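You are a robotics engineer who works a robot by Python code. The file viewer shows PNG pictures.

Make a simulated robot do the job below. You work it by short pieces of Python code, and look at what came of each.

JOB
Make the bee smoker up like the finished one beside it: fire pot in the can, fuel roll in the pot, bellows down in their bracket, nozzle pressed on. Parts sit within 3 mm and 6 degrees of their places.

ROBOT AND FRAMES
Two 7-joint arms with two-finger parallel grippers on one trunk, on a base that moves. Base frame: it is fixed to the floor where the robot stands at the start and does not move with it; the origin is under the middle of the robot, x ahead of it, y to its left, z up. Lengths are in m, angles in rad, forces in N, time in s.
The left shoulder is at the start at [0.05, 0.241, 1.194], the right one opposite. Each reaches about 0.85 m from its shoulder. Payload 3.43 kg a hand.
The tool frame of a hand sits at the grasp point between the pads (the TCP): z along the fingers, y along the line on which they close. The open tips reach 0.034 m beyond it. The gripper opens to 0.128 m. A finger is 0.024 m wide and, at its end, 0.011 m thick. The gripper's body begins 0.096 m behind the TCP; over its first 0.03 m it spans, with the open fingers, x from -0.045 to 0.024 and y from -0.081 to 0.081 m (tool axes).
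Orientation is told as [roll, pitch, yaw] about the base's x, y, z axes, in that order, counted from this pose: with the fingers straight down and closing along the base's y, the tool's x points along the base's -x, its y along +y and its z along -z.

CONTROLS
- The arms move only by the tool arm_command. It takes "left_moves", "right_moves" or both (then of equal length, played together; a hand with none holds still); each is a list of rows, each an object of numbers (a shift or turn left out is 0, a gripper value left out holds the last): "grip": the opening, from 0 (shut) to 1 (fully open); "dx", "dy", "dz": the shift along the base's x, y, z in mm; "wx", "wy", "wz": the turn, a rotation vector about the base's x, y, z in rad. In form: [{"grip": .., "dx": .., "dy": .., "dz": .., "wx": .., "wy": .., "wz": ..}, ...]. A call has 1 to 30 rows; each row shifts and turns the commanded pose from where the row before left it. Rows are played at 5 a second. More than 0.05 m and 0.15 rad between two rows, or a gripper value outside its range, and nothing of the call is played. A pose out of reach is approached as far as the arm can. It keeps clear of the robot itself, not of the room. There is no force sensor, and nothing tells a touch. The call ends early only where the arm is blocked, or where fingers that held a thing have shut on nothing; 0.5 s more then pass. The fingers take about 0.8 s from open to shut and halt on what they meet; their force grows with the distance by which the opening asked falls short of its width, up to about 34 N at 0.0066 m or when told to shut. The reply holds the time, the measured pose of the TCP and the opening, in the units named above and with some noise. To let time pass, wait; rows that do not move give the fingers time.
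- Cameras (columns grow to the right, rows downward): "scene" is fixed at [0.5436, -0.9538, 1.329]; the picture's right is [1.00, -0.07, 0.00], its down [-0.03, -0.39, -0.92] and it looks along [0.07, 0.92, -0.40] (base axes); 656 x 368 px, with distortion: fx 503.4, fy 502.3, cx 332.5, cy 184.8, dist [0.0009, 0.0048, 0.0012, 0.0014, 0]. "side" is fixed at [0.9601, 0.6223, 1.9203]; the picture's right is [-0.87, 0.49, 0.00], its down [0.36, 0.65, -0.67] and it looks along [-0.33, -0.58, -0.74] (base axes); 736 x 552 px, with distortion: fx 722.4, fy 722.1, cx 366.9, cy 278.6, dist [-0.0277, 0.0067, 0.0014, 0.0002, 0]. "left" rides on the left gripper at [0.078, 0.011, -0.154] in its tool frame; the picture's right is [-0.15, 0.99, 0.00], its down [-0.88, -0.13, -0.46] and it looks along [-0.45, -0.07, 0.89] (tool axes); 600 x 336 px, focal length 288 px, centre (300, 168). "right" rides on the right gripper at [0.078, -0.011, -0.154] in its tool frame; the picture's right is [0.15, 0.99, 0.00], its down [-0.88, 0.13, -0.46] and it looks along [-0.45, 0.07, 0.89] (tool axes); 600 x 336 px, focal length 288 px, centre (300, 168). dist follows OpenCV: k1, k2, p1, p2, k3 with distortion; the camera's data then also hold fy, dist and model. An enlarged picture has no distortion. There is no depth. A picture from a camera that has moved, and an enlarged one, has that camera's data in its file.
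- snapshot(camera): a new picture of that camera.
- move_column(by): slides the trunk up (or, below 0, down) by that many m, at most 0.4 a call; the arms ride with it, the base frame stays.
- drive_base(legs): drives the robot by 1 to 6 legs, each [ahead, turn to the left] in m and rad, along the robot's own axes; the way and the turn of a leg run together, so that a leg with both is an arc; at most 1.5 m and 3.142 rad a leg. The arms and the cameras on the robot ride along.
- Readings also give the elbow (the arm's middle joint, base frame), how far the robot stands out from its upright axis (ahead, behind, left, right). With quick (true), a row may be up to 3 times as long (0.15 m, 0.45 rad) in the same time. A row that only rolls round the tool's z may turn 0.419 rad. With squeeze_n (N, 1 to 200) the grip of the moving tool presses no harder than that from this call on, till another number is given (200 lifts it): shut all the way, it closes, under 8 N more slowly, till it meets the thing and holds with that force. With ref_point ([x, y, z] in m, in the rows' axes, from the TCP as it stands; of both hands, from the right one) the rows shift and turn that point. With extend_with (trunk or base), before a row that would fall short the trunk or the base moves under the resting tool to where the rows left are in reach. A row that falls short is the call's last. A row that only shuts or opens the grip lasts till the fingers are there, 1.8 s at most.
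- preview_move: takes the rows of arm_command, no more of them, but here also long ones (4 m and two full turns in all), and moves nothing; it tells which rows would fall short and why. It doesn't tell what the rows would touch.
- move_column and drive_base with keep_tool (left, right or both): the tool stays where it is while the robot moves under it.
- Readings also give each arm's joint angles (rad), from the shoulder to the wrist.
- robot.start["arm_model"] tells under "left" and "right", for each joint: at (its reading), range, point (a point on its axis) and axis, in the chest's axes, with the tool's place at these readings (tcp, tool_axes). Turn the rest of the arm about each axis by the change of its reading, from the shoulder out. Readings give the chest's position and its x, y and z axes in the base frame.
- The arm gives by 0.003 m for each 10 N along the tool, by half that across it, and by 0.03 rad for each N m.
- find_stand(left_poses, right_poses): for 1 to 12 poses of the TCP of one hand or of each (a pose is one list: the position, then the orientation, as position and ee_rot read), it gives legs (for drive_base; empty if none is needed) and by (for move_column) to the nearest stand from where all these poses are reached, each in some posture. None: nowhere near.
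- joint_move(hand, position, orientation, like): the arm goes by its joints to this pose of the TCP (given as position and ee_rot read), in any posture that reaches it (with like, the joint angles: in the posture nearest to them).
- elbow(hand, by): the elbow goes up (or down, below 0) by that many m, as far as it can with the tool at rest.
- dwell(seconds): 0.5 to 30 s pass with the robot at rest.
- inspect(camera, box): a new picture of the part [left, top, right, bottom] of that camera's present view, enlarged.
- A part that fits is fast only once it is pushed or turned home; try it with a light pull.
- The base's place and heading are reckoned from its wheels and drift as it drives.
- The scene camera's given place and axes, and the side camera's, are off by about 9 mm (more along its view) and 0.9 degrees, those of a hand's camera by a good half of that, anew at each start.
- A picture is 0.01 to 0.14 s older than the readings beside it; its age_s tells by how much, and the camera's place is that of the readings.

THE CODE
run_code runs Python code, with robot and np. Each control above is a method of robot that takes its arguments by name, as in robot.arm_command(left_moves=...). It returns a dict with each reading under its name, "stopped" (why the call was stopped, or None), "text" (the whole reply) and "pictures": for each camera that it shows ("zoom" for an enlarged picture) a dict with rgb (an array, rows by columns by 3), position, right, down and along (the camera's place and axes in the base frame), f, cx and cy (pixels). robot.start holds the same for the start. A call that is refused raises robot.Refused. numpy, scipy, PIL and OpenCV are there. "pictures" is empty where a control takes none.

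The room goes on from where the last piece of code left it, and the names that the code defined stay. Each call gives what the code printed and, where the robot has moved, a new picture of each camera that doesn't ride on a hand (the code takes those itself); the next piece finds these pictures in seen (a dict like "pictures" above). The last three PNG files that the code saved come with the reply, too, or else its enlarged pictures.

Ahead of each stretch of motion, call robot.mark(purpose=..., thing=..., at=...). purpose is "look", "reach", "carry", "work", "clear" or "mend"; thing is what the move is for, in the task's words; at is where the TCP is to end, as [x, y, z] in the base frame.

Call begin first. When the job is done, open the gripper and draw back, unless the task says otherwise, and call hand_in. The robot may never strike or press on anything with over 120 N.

Request:
begin()

```text
The code runs in /workdir/runs/start0.
clock: 0.0
left_position: [0.462, 0.0924, 1.1807]
left_ee_rot: [0.002, -0.003, 0.0]
left_opening: 0.1283
left_joint angles: [2.107, 0.384, -1.632, 1.408, -1.1, 1.785, -2.08]
left_elbow: [0.3059, 0.3371, 1.3423]
right_position: [0.2953, -0.228, 1.1384]
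right_ee_rot: [0.0, -0.001, 0.0]
right_opening: 0.128
right_joint angles: [-0.18, 2.325, 0.682, 2.234, -0.747, 1.401, -2.213]
right_elbow: [0.1074, -0.4593, 1.4088]
trunk travel left (down, up): [-0.366, 0.035]
robot x, y, heading: [-0.0022, -0.0002, -0.002]
stands out: [0.508, 0.28, 0.402, 0.529]
chest position: [0.0001, -0.0005, 1.1941]
chest axes: [[1.0, 0.0, 0.0], [0.0, 1.0, 0.0], [0.0, 0.0, 1.0]]
at 0 s; pictures: scene, side
```

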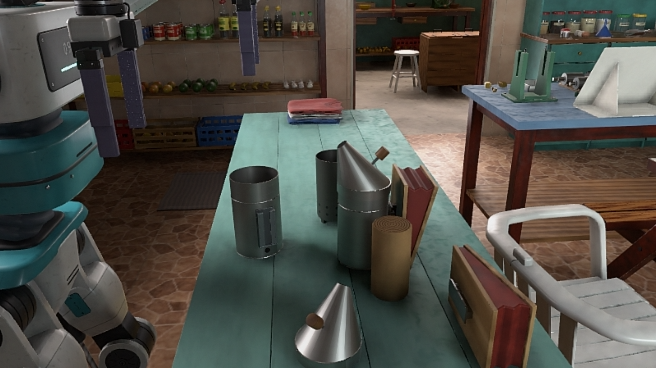

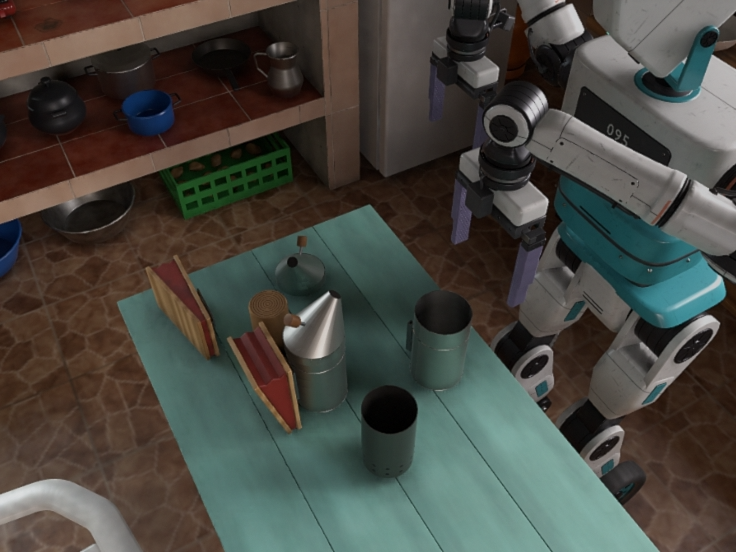

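```python
from PIL import Image
import cv2
print(robot.start.keys())
print(robot.start['arm_model'])
def sv(p,name): Image.fromarray(np.asarray(p['rgb']).astype(np.uint8)).save(name)
def insp(cam,box,name):
    r=robot.inspect(camera=cam,box=box); p=r['pictures']['zoom']; sv(p,name); return p
z1=insp('scene',[200,120,440,300],'z1.png')
z2=insp('scene',[270,220,570,368],'z2.png')
z3=insp('side',[120,210,500,495],'z3.png')
for z in (z1,z2,z3): print({k:(v if k!='rgb' else v.shape) for k,v in z.items()})
```

```text
dict_keys(['stopped', 'text', 'clock', 'left_position', 'left_ee_rot', 'left_opening', 'left_joint angles', 'left_elbow', 'right_position', 'right_ee_rot', 'right_opening', 'right_joint angles', 'right_elbow', 'trunk travel left (down, up)', 'robot x, y, heading', 'stands out', 'chest position', 'chest axes', 'pictures', 'arm_model'])
{'left': {'at': [2.10609, 0.3838, -1.63153, 1.40778, -1.10008, 1.78477, -2.08061], 'range': [[-1.15192, 2.96706], [-0.40143, 2.56563], [-2.56563, 2.56563], [0.03491, 2.51327], [-2.86234, 2.86234], [-2.00713, 2.00713], [-3.00197, 3.00197]], 'point': [[0.05, 0.1767, 0.0], [0.05, 0.2411, 0.0], [0.1242, 0.276, 0.044], [0.3043, 0.3387, 0.1494], [0.3647, 0.2673, 0.1787], [0.462, 0.0933, 0.2223], [0.4621, 0.0933, 0.1673]], 'axis': [[0.0, -1.0, 0.0], [-0.5101, 0.0, 0.8601], [-0.7976, -0.3744, -0.473], [0.4896, 0.0563, -0.8701], [-0.4771, 0.8525, -0.2133], [0.8725, 0.4886, 0.0013], [-0.0016, 0.0002, 1.0]], 'slides': [False, False, False, False, False, False, False], 'tcp': [0.4624, 0.0933, -0.0137], 'tool_axes': [[-1.0, -0.0006, -0.0016], [-0.0006, 1.0, -0.0002], [0.0016, -0.0002, -1.0]]}, 'right': {'at': [-0.18047, 2.32478, 0.6819, 2.23367, -0.74735, 1.40167, -2.21378], 'range': [[-1.15192, 2.96706], [-0.40143, 2.56563], [-2.56563, 2.56563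], [0.03491, 2.51327], [-2.86234, 2.86234], [-2.00713, 2.00713], [-3.00197, 3.00197]], 'point': [[0.05, -0.1768, 0.0], [0.05, -0.2412, 0.0], [0.0614, -0.3089, 0.0626], [0.105, -0.4585, 0.215], [0.1741, -0.389, 0.2134], [0.2948, -0.2281, 0.1791], [0.2948, -0.2281, 0.1241]], 'axis': [[0.0, -1.0, 0.0], [-0.9838, 0.0, 0.1794], [0.1228, -0.729, 0.6734], [-0.5185, 0.5315, 0.6699], [0.5914, 0.7887, -0.168], [-0.8001, 0.5999, -0.0003], [0.0004, 0.0001, -1.0]], 'slides': [False, False, False, False, False, False, False], 'tcp': [0.2949, -0.2281, -0.0569], 'tool_axes': [[-1.0, 0.0004, -0.0004], [0.0004, 1.0, 0.0001], [0.0004, 0.0001, -1.0]]}}
{'position': array([ 0.5436, -0.9538,  1.329 ]), 'right': array([ 0.9973, -0.0733,  0.    ]), 'down': array([-0.029 , -0.3941, -0.9186]), 'along': array([ 0.0673,  0.9161, -0.3952]), 'f': 1040.6, 'cx': 353.9, 'cy': 134.4, 'age_s': 0.046, 'rgb': (373, 656, 3)}
{'position': array([ 0.5436, -0.9538,  1.329 ]), 'right': array([ 0.9973, -0.0733,  0.    ]), 'down': array([-0.029 , -0.3941, -0.9186]), 'along': array([ 0.0673,  0.9161, -0.3952]), 'f': 1102.7, 'cx': 137.0, 'cy': -44.5, 'age_s': 0.046, 'rgb': (373, 656, 3)}
{'position': array([0.9601, 0.6223, 1.9203]), 'right': array([-0.8726,  0.4884,  0.    ]), 'down': array([ 0.3632,  0.6489, -0.6686]), 'along': array([-0.3266, -0.5834, -0.7436]), 'f': 1388.5, 'cx': 478.1, 'cy': 132.5, 'age_s': 0.034, 'rgb': (550, 736, 3)}
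at 0 s; pictures: z1.png, z2.png, z3.png
```

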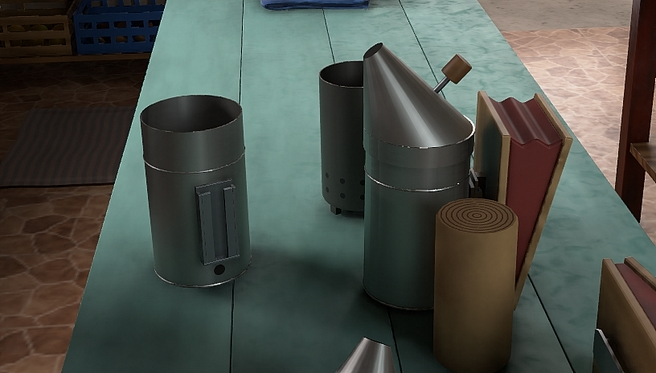

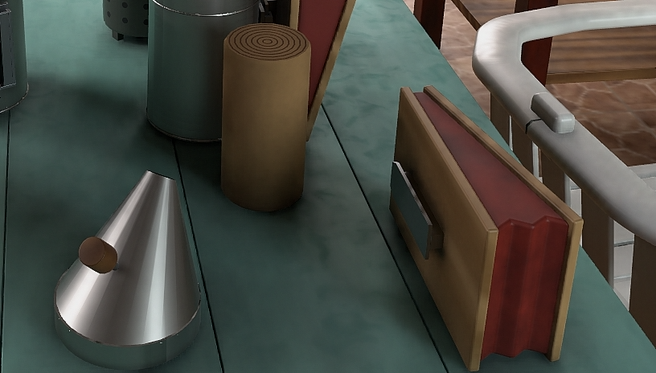

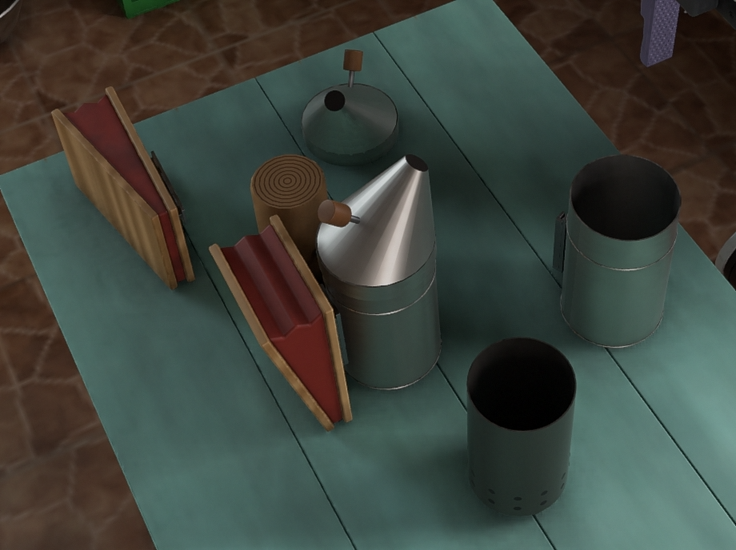

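```python
Z={}
Z['s_can']=insp('scene',[190,160,330,270],'z1.png')
Z['s_fin']=insp('scene',[320,130,460,280],'z2.png')
Z['s_bel']=insp('scene',[420,235,560,368],'z3.png')
```

```text
at 0 s; pictures: z1.png, z2.png, z3.png
```

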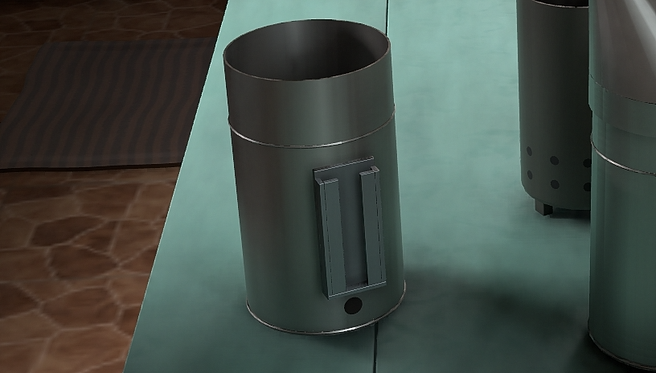

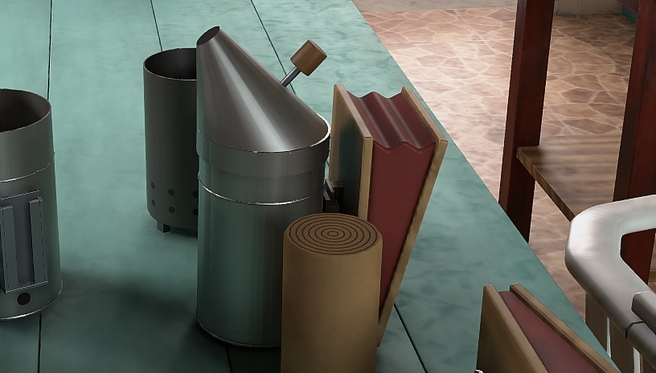

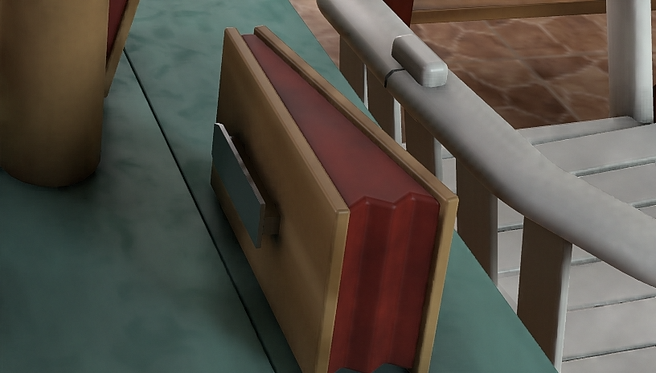

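```python
Z['d_can']=insp('side',[370,280,510,400],'z1.png')
Z['d_fin']=insp('side',[210,280,380,440],'z2.png')
Z['d_bel']=insp('side',[125,245,255,365],'z3.png')
```

```text
at 0 s; pictures: z1.png, z2.png, z3.png
```

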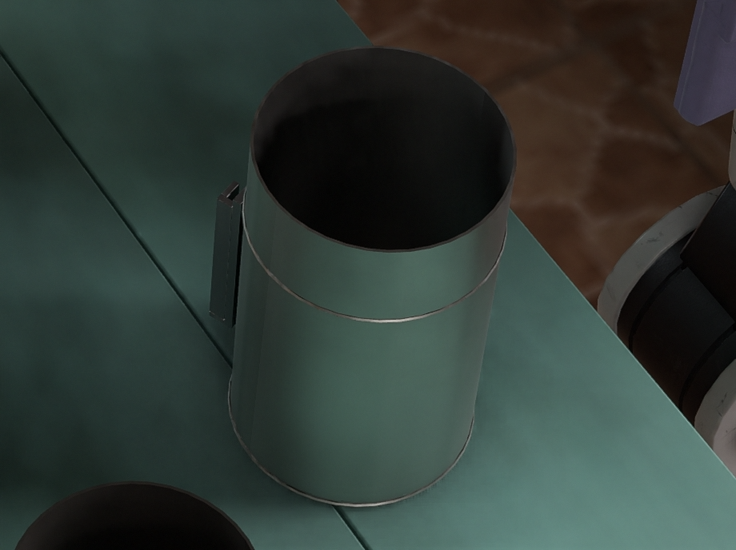

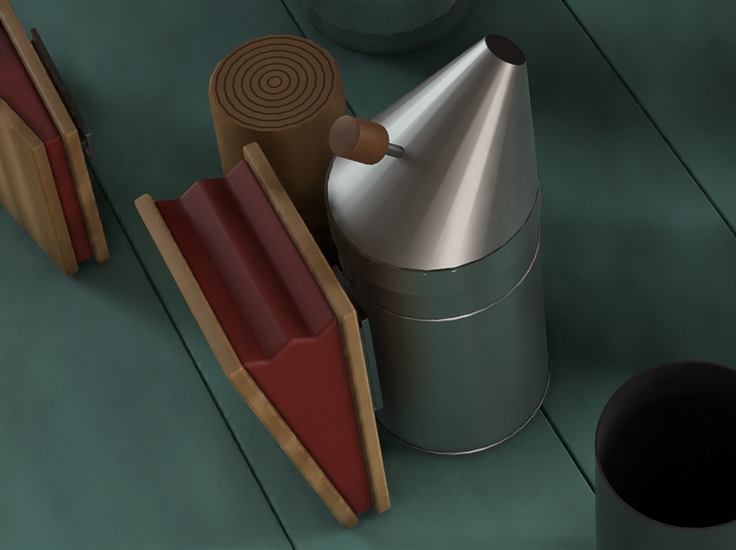

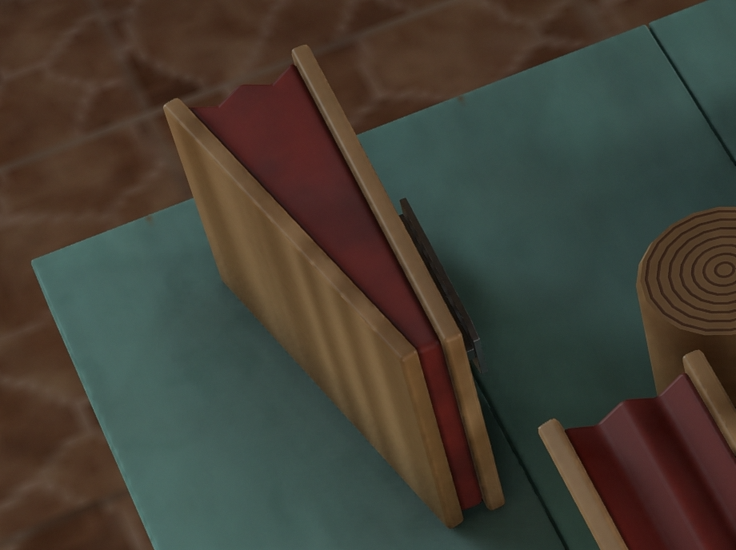

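```python
def snap(cam,name):
    r=robot.snapshot(camera=cam); p=r['pictures'][cam]; sv(p,name); return p
Z['l0']=snap('left','z1.png'); Z['r0']=snap('right','z2.png')
Z['d_noz']=insp('side',[240,220,360,330],'z3.png')
print({k:(v if k!='rgb' else v.shape) for k,v in Z['l0'].items()})
```

```text
{'position': array([0.3846, 0.1053, 1.334 ]), 'right': array([ 1.447e-01,  9.895e-01, -5.000e-04]), 'down': array([ 0.8809, -0.1286,  0.4556]), 'along': array([ 0.4507, -0.0664, -0.8902]), 'f': 288.1, 'cx': 300.0, 'cy': 168.0, 'age_s': 0.023, 'rgb': (336, 600, 3)}
at 0 s; pictures: z1.png, z2.png, z3.png
```

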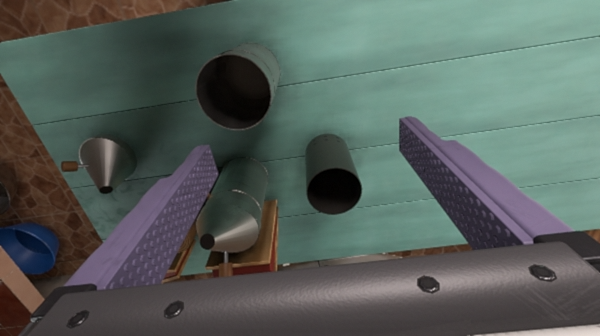

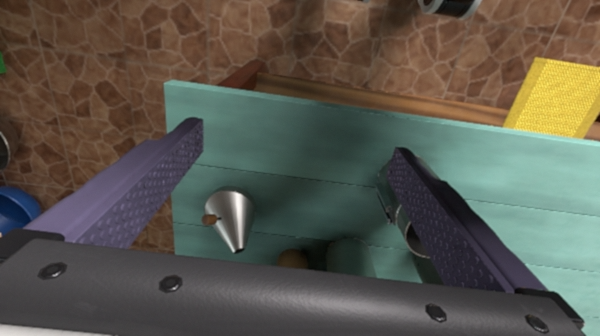

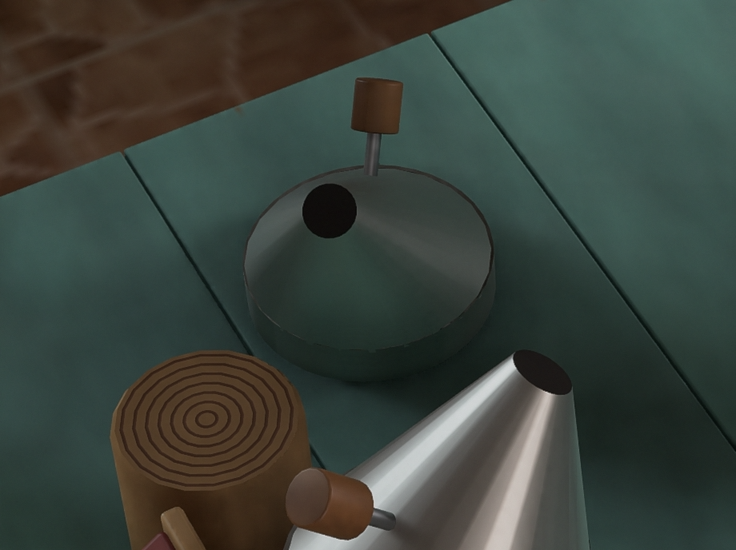

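```python
def ray(p,u,v):
    d=np.array(p['right'])*(u-p['cx'])/p['f']+np.array(p['down'])*(v-p['cy'])/p.get('fy',p['f'])+np.array(p['along'])
    return np.array(p['position']),d/np.linalg.norm(d)
def proj(p,X):
    X=np.atleast_2d(X)-np.array(p['position'])
    z=X@np.array(p['along'])
    return np.stack([p['cx']+p['f']*(X@np.array(p['right']))/z,p['cy']+p.get('fy',p['f'])*(X@np.array(p['down']))/z],1)
def tri(obs):
    A=np.zeros((3,3));b=np.zeros(3);R=[ray(*o) for o in obs]
    for o,d in R:
        M=np.eye(3)-np.outer(d,d);A+=M;b+=M@o
    X=np.linalg.solve(A,b)
    return X,[float(np.linalg.norm(np.cross(X-o,d))) for o,d in R]
def onz(p,u,v,z):
    o,d=ray(p,u,v);return o+d*(z-o[2])/d[2]
np.set_printoptions(precision=4,suppress=True,linewidth=150)
print('fin spout',tri([(Z['s_fin'],208,35),(Z['d_fin'],506,49),(Z['l0'],207,241)]))
print('roll top',tri([(Z['s_fin'],333,233),(Z['d_fin'],275,81)]))
print('can top',tri([(Z['s_can'],307,50),(Z['d_can'],383,149),(Z['l0'],234,91)]))
print('pot top',tri([(z3,522,384),(Z['l0'],334,190)]))
print('noz spout',tri([(z2,162,175),(Z['d_noz'],329,210),(Z['l0'],105,189),(Z['r0'],239,250)]))
print('bel inner corner wide',tri([(Z['s_bel'],343,210),(Z['d_bel'],301,48)]))
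print('bel outer corner wide',tri([(Z['s_bel'],451,197),(Z['d_bel'],173,103)]))
print('bel inner corner narrow',tri([(Z['s_bel'],231,28),(Z['d_bel'],454,339)]))
print('bel outer corner narrow',tri([(Z['s_bel'],261,27),(Z['d_bel'],409,355)]))
print(robot.start['pictures'].keys())
for k,p in robot.start['pictures'].items(): print({k:(v if k!='rgb' else v.shape) for k,v in p.items()})
Z['s_h']=insp('scene',[60,20,280,170],'z1.png')
Z['d_h']=insp('side',[400,30,600,320],'z2.png')
Z['l1']=insp('left',[170,30,400,230],'z3.png')
```

```text
fin spout (array([ 0.6299, -0.0647,  1.0297]), [0.004368793061455905, 0.005976858571627268, 0.005535431618136541])
roll top (array([ 0.705 , -0.1932,  0.924 ]), [0.002663813164332389, 0.0026638131643325898])
can top (array([ 0.455 , -0.0003,  0.9464]), [0.0017401852142401425, 0.006303265114313127, 0.0062649869224937985])
pot top (array([0.6322, 0.1192, 0.944 ]), [0.005624051180009003, 0.005624051180008927])
noz spout (array([ 0.6108, -0.2992,  0.8787]), [0.0023516437423904955, 0.005166747282766975, 0.006636342080775027, 0.0044316246476099495])
bel inner corner wide (array([ 0.8076, -0.4109,  0.9028]), [0.0027419747729753134, 0.0027419747729753086])
bel outer corner wide (array([ 0.8647, -0.4053,  0.9033]), [0.003388443982997754, 0.003388443982997729])
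bel inner corner narrow (array([ 0.8071, -0.2312,  0.9001]), [0.0031183585185309737, 0.0031183585185312])
bel outer corner narrow (array([ 0.8254, -0.2319,  0.9005]), [0.0032322241613797834, 0.0032322241613796285])
dict_keys(['scene', 'right', 'left', 'side'])
{'position': array([ 0.5436, -0.9538,  1.329 ]), 'right': array([ 0.9973, -0.0733,  0.    ]), 'down': array([-0.029 , -0.3941, -0.9186]), 'along': array([ 0.0673,  0.9161, -0.3952]), 'f': 503.4, 'cx': 332.5, 'cy': 184.8, 'fy': 502.3, 'dist': array([0.0009, 0.0048, 0.0012, 0.0014, 0.    ]), 'model': 'radial', 'age_s': 0.046, 'rgb': (368, 656, 3)}
{'position': array([ 0.2186, -0.2407,  1.292 ]), 'right': array([-0.1464,  0.9893, -0.0015]), 'down': array([0.8806, 0.131 , 0.4555]), 'along': array([ 0.4508,  0.0653, -0.8902]), 'f': 288.1, 'cx': 300.0, 'cy': 168.0, 'age_s': 0.053, 'rgb': (336, 600, 3)}
{'position': array([0.3846, 0.1053, 1.334 ]), 'right': array([ 0.1447,  0.9895, -0.0005]), 'down': array([ 0.8809, -0.1286,  0.4556]), 'along': array([ 0.4507, -0.0664, -0.8902]), 'f': 288.1, 'cx': 300.0, 'cy': 168.0, 'age_s': 0.023, 'rgb': (336, 600, 3)}
{'position': array([0.9601, 0.6223, 1.9203]), 'right': array([-0.8726,  0.4884,  0.    ]), 'down': array([ 0.3632,  0.6489, -0.6686]), 'along': array([-0.3266, -0.5834, -0.7436]), 'f': 722.4, 'cx': 366.9, 'cy': 278.6, 'fy': 722.1, 'dist': array([-0.0277,  0.0067,  0.0014,  0.0002,  0.    ]), 'model': 'radial', 'age_s': 0.034, 'rgb': (552, 736, 3)}
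at 0 s; pictures: z1.png, z2.png, z3.png
```

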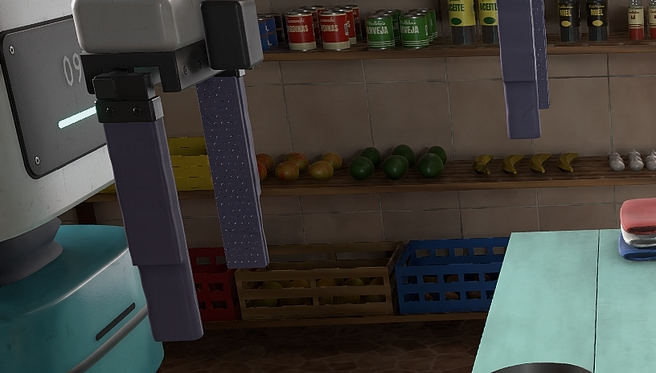

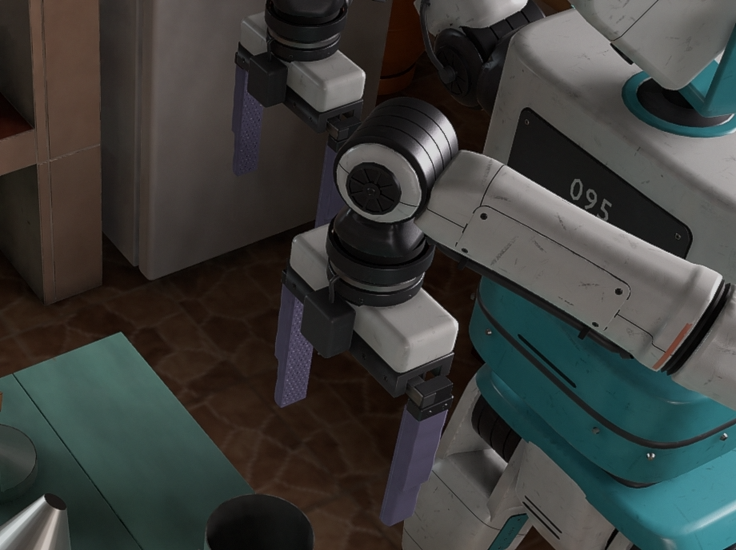

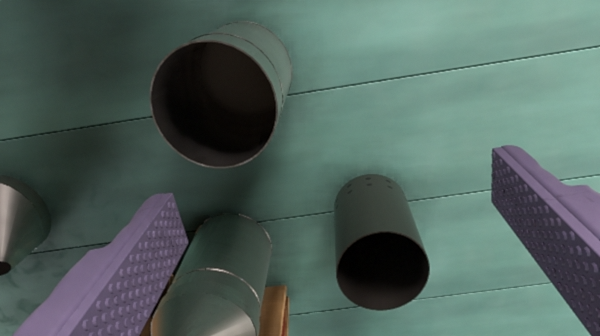

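```python
from scipy.spatial.transform import Rotation as Rot
R0=np.diag([-1.,1,-1])
def toolR(rpy): return Rot.from_euler('xyz',rpy).as_matrix()@R0
def rpy_of(R): return Rot.from_matrix(R@R0.T).as_euler('xyz')
def pose(r,h): return np.array(r[h+'_position']),toolR(r[h+'_ee_rot'])
def insp(cam,box,name=None):
    r=robot.inspect(camera=cam,box=[int(b) for b in box]); p=dict(r['pictures']['zoom']); p['cam']=cam
    p['read']={k:v for k,v in r.items() if k not in('pictures',)}
    if name: sv(p,name)
    return p
def snap(cam,name=None):
    r=robot.snapshot(camera=cam); p=dict(r['pictures'][cam]); p['cam']=cam
    p['read']={k:v for k,v in r.items() if k not in('pictures',)}
    if name: sv(p,name)
    return p
def grid(p,name,scale=2,polys=(),gain=1.0,crop=None,step=50,gam=1.0,pj=None):
    pj=pj or proj
    im=np.clip(255*(np.asarray(p['rgb']).astype(float)*gain/255)**gam,0,255).astype(np.uint8)
    x0,y0=0,0
    if crop: x0,y0,x1,y1=crop; im=im[y0:y1,x0:x1]
    im=cv2.resize(im,None,fx=scale,fy=scale,interpolation=cv2.INTER_CUBIC)
    T=lambda u,v:((u-x0+.5)*scale-.5,(v-y0+.5)*scale-.5)
    for pl in polys:
        q=pj(p,pl); q=np.array([T(*a) for a in q])
        if len(q)==1: cv2.circle(im,tuple(int(round(a*16)) for a in q[0]),48,(255,255,0),1,cv2.LINE_AA,4)
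        else: cv2.polylines(im,[np.round(q*16).astype(np.int32)],False,(255,255,0),1,cv2.LINE_AA,4)
    Image.fromarray(im).save(name)
def fingers(P,R,op):
    out=[]
    for s in(-1,1):
        a=s*op/2;b=s*(op/2+.011)
        out.append(P+np.array([[-.012,a,-.05],[-.012,a,.034],[.012,a,.034],[.012,a,-.05]])@R.T)
        out.append(P+np.array([[-.012,a,.034],[-.012,b,.034],[.012,b,.034],[.012,a,.034]])@R.T)
    return out
F=fingers(*pose(robot.start,'left'),.128)+fingers(*pose(robot.start,'right'),.128)
Z['s_rf']=insp('scene',[70,105,180,167]);Z['s_lf']=insp('scene',[195,35,305,97]);Z['d_lf']=insp('side',[425,220,548,312])
print(Z['s_rf']['read'])
grid(Z['s_rf'],'z1.png',polys=F,gam=.6);grid(Z['s_lf'],'z2.png',polys=F,gam=.6);grid(Z['d_lf'],'z3.png',polys=F,gam=.6)
```

```text
{'stopped': None, 'text': '5.95 times; it has an f, cx and cy of its own', '5.95 times; it has an f, cx and cy of its own': ''}
at 0 s; pictures: z1.png, z2.png, z3.png
```

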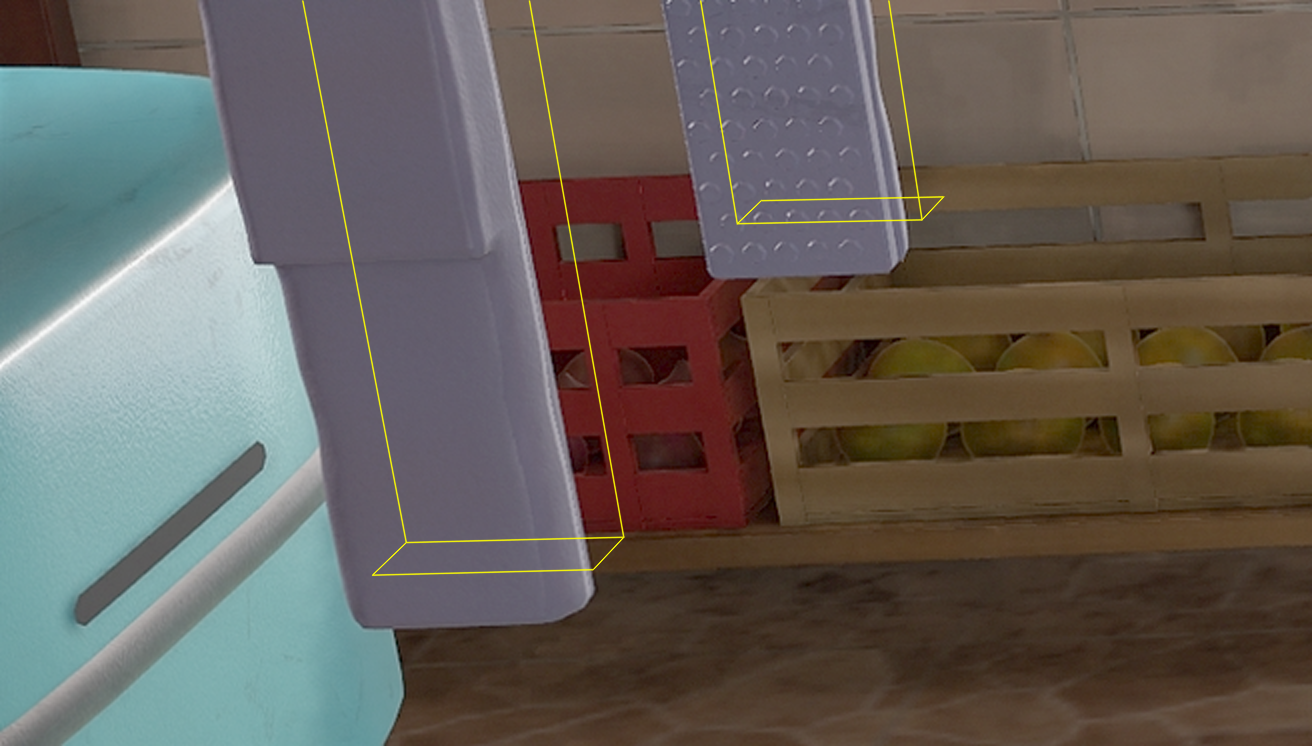

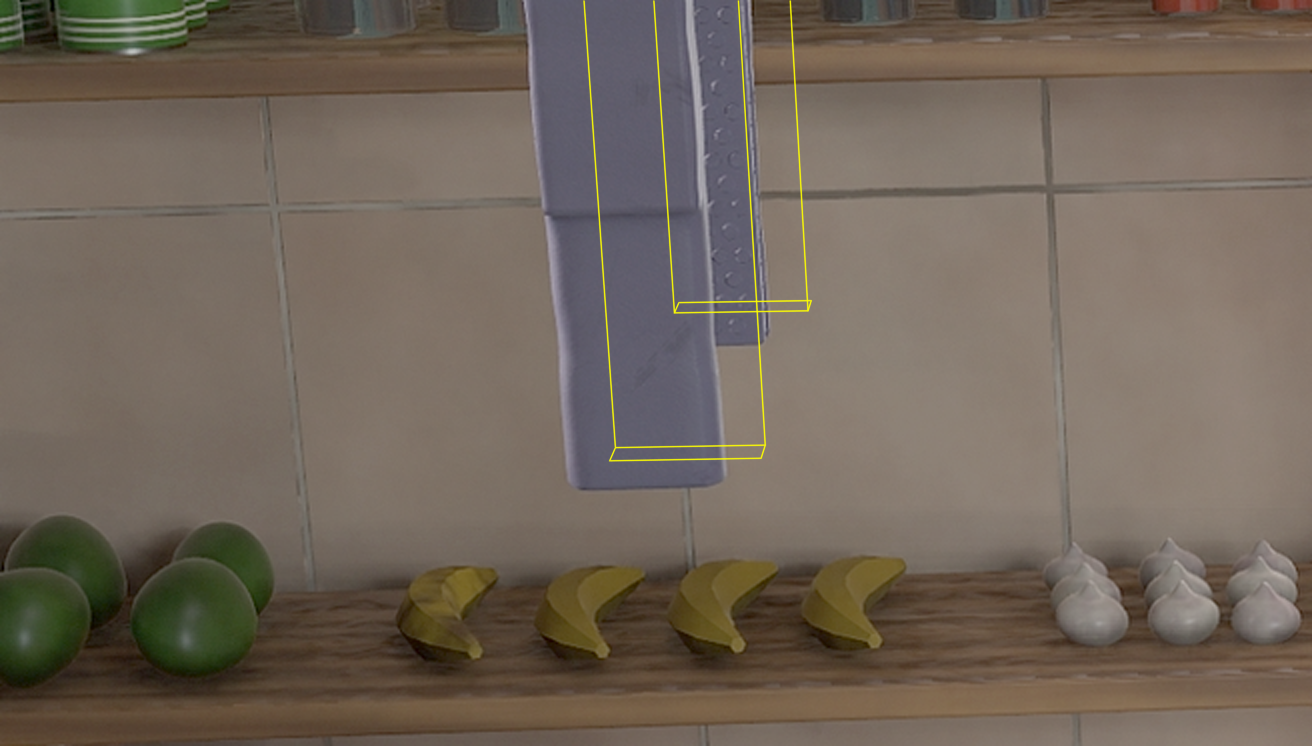

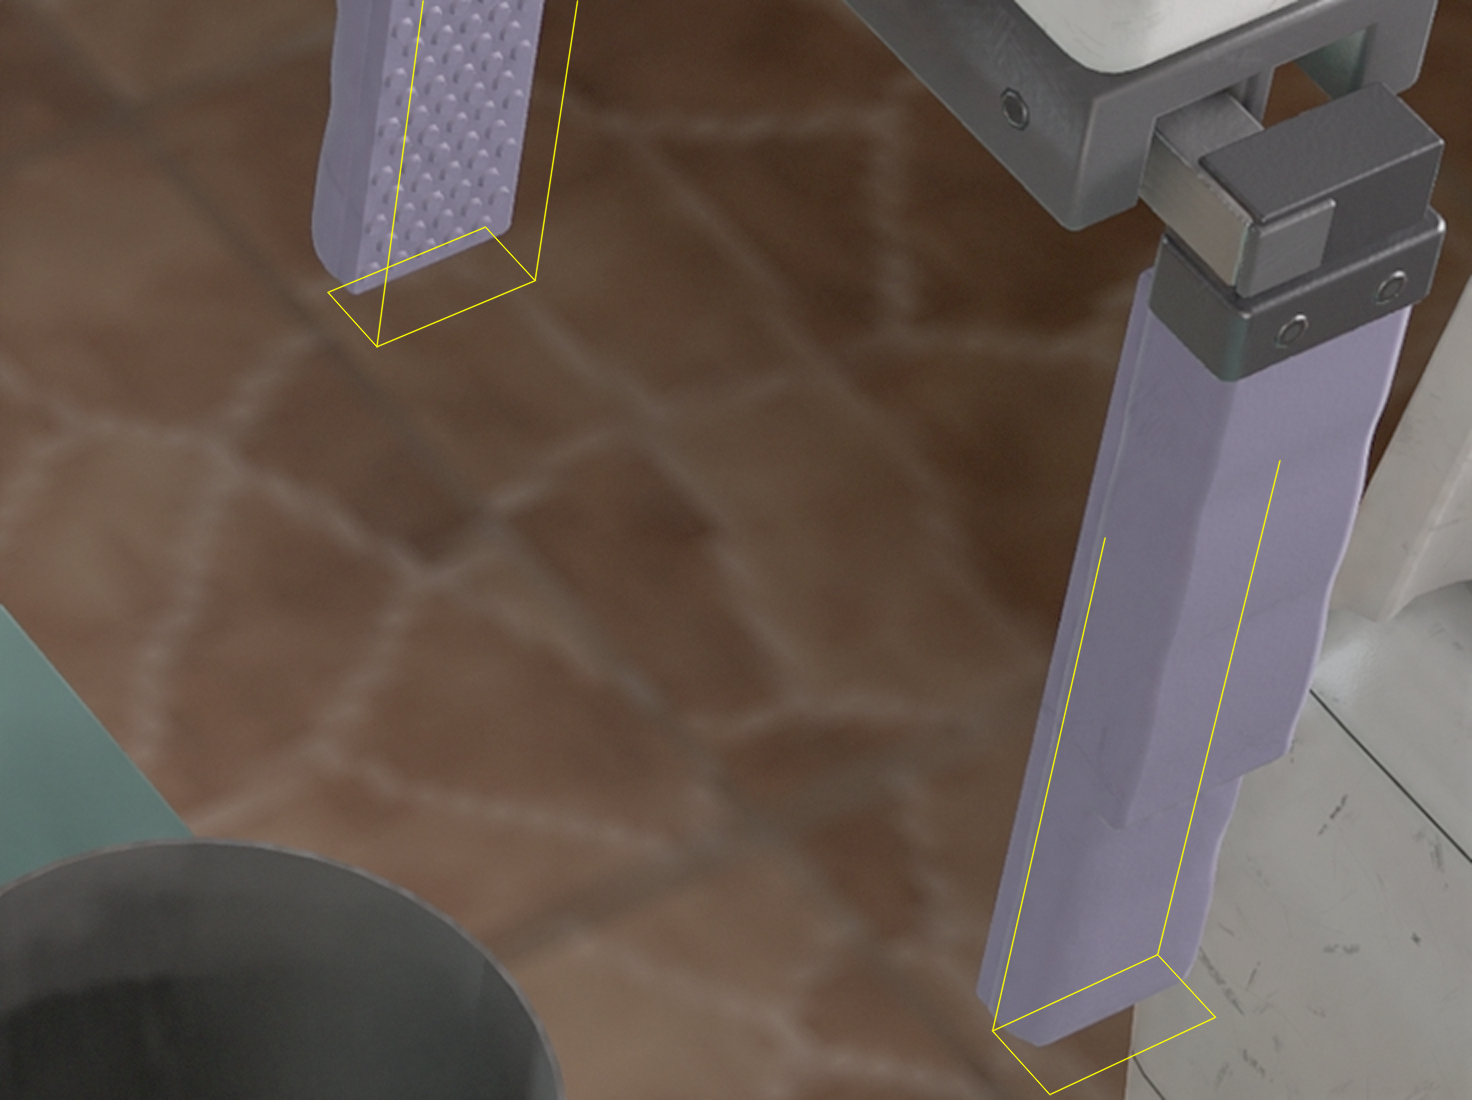

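```python
Z['d_rf']=insp('side',[400,70,523,162]);grid(Z['d_rf'],'z1.png',polys=F,gam=.6)
Z['d_tab']=insp('side',[105,160,395,377]);grid(Z['d_tab'],'z2.png',gam=.7)
Z['r_tab']=insp('right',[60,70,400,260]);grid(Z['r_tab'],'z3.png',gam=.7,polys=F[4:])
```

```text
at 0 s; pictures: z1.png, z2.png, z3.png
```

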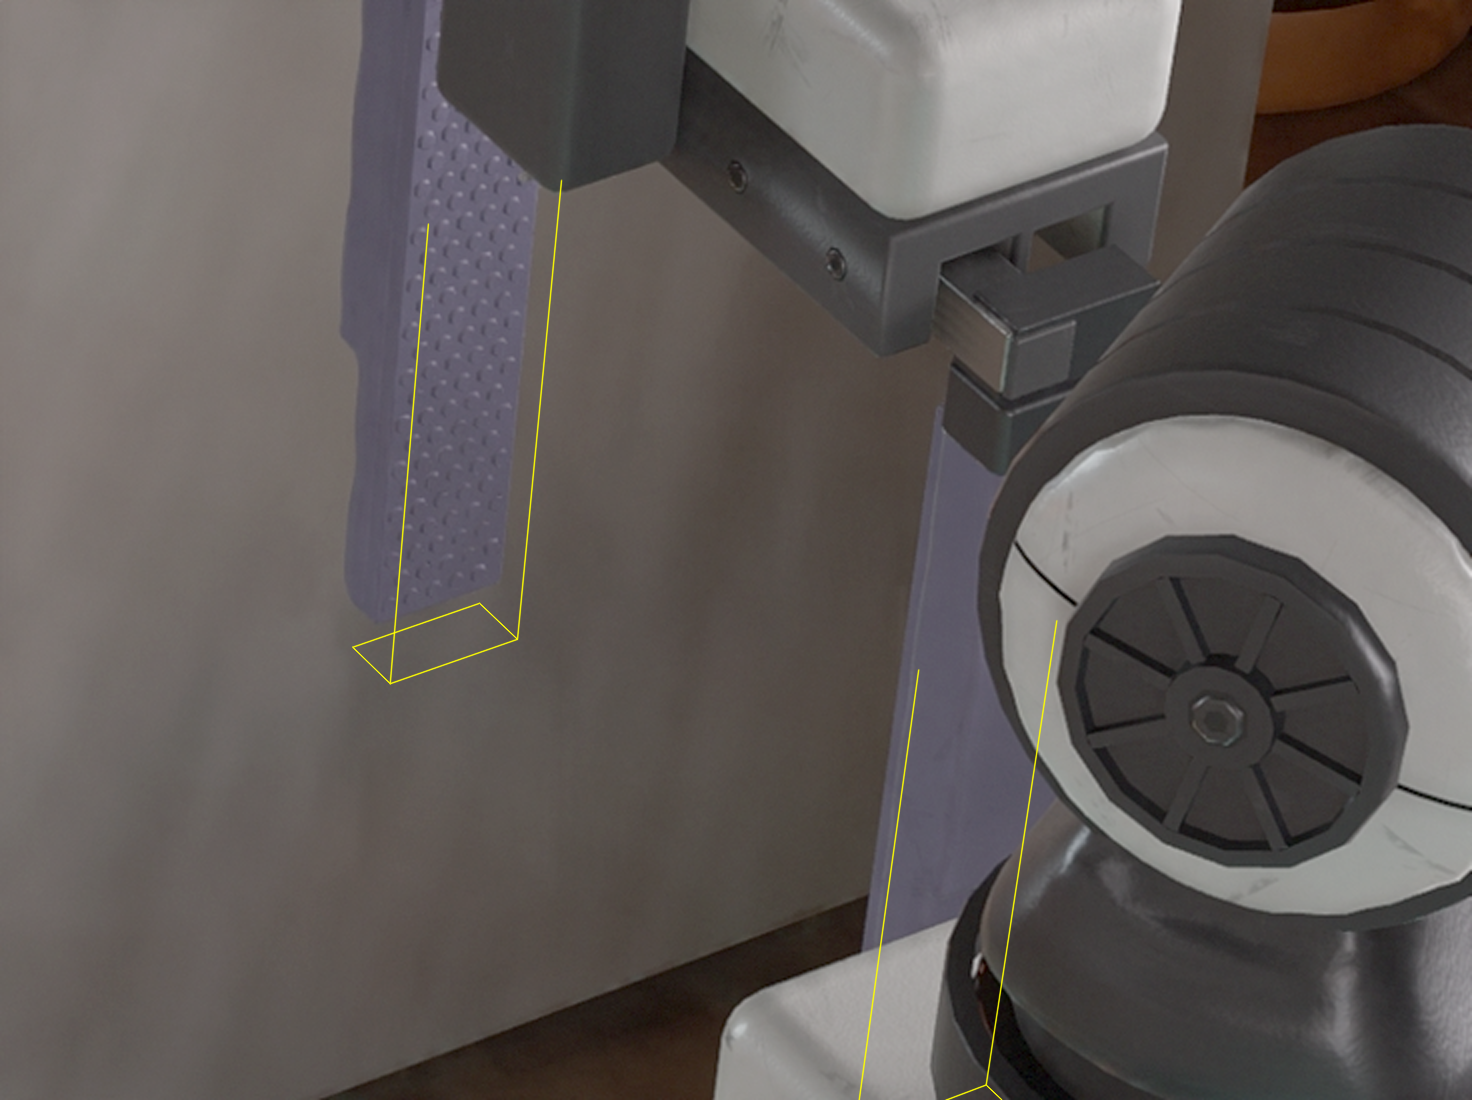

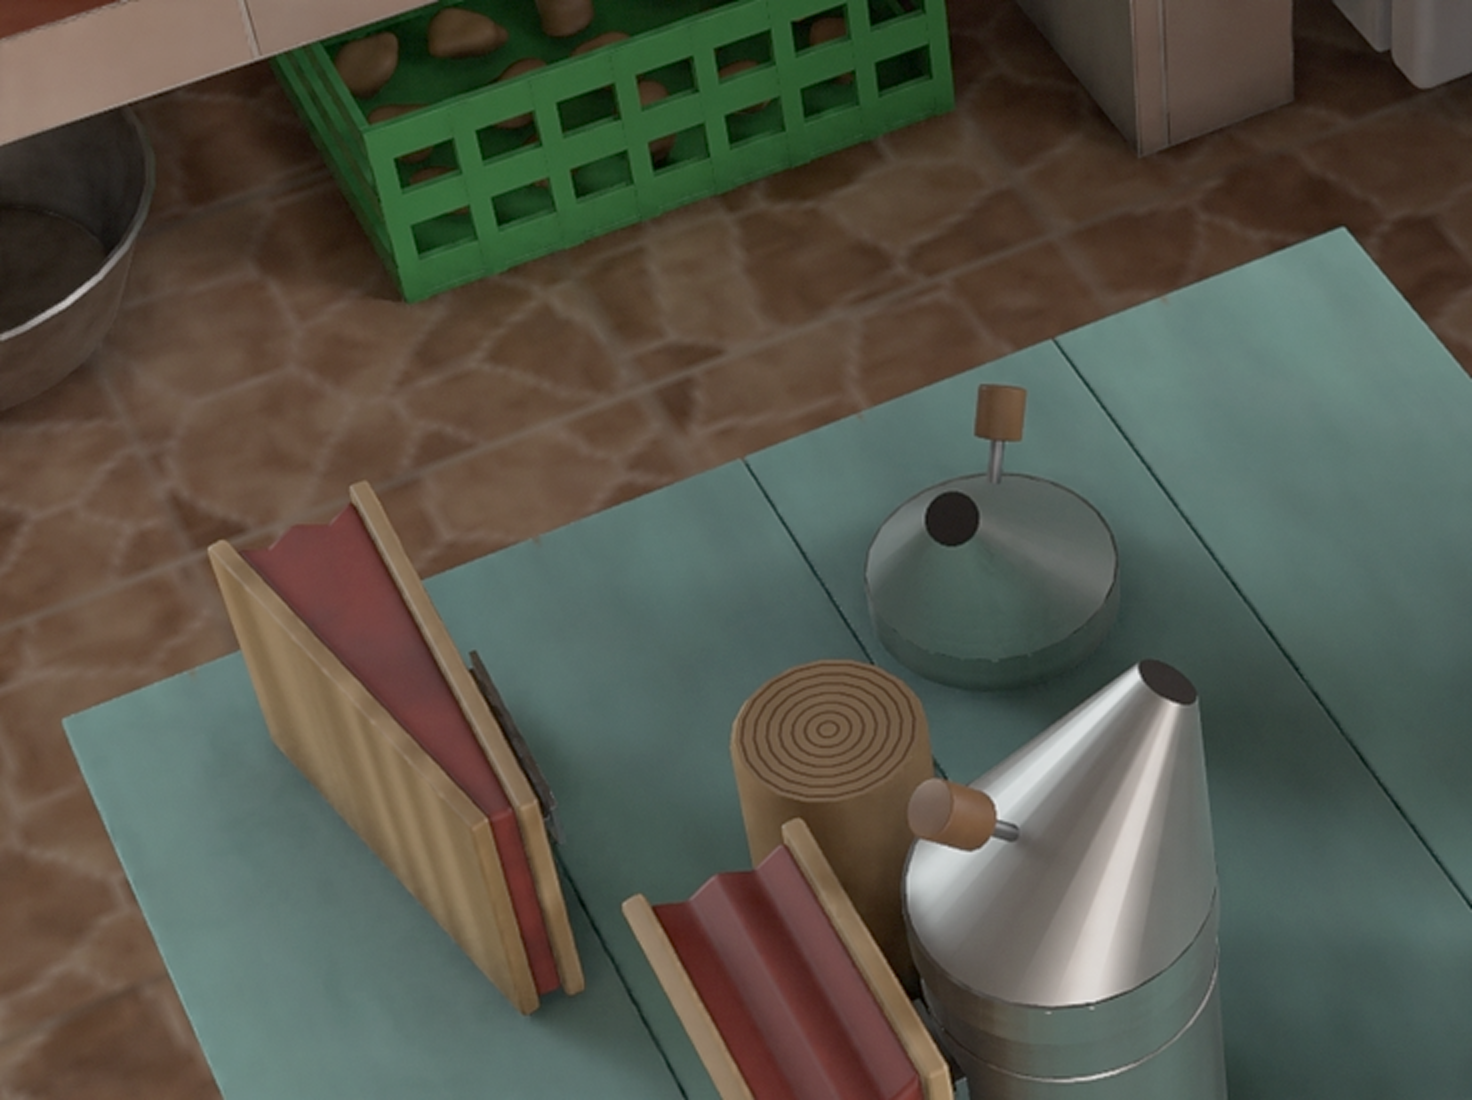

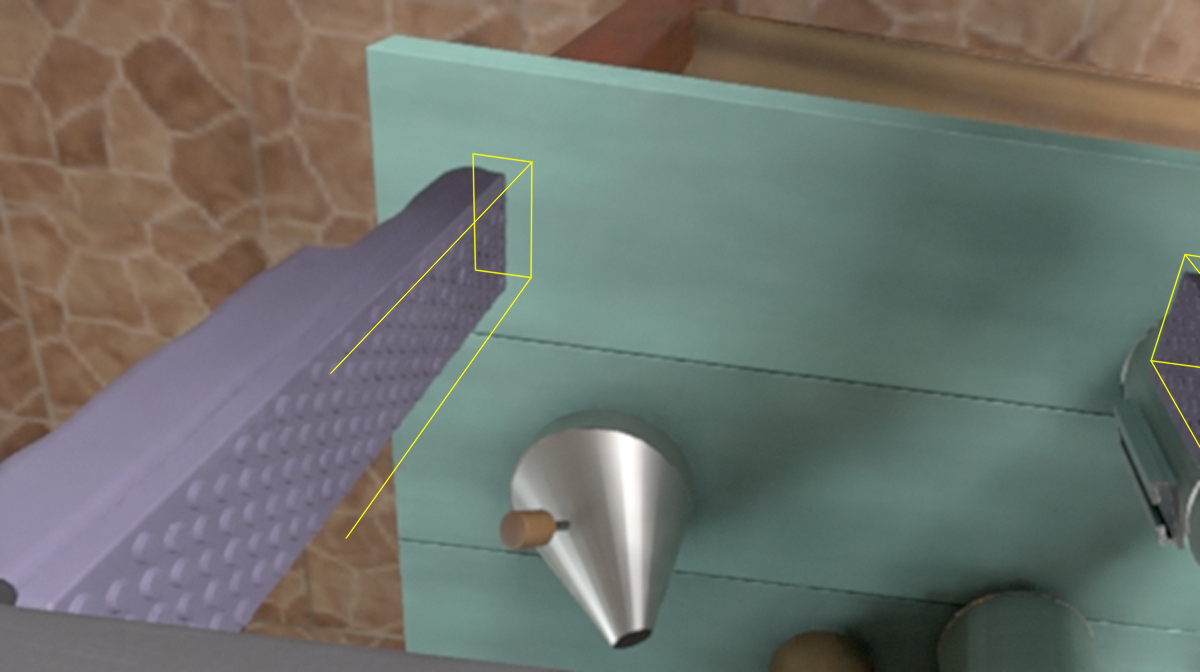

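```python
Z['l_tab']=insp('left',[0,30,330,215]);grid(Z['l_tab'],'z1.png',gam=.7,polys=F[:4])
Z['l_pot']=insp('left',[180,110,450,262]);grid(Z['l_pot'],'z2.png',gam=.6,polys=F[:4])
Z['s_tab']=insp('scene',[140,100,616,368]);grid(Z['s_tab'],'z3.png',gam=.7)
```

```text
at 0 s; pictures: z1.png, z2.png, z3.png
```

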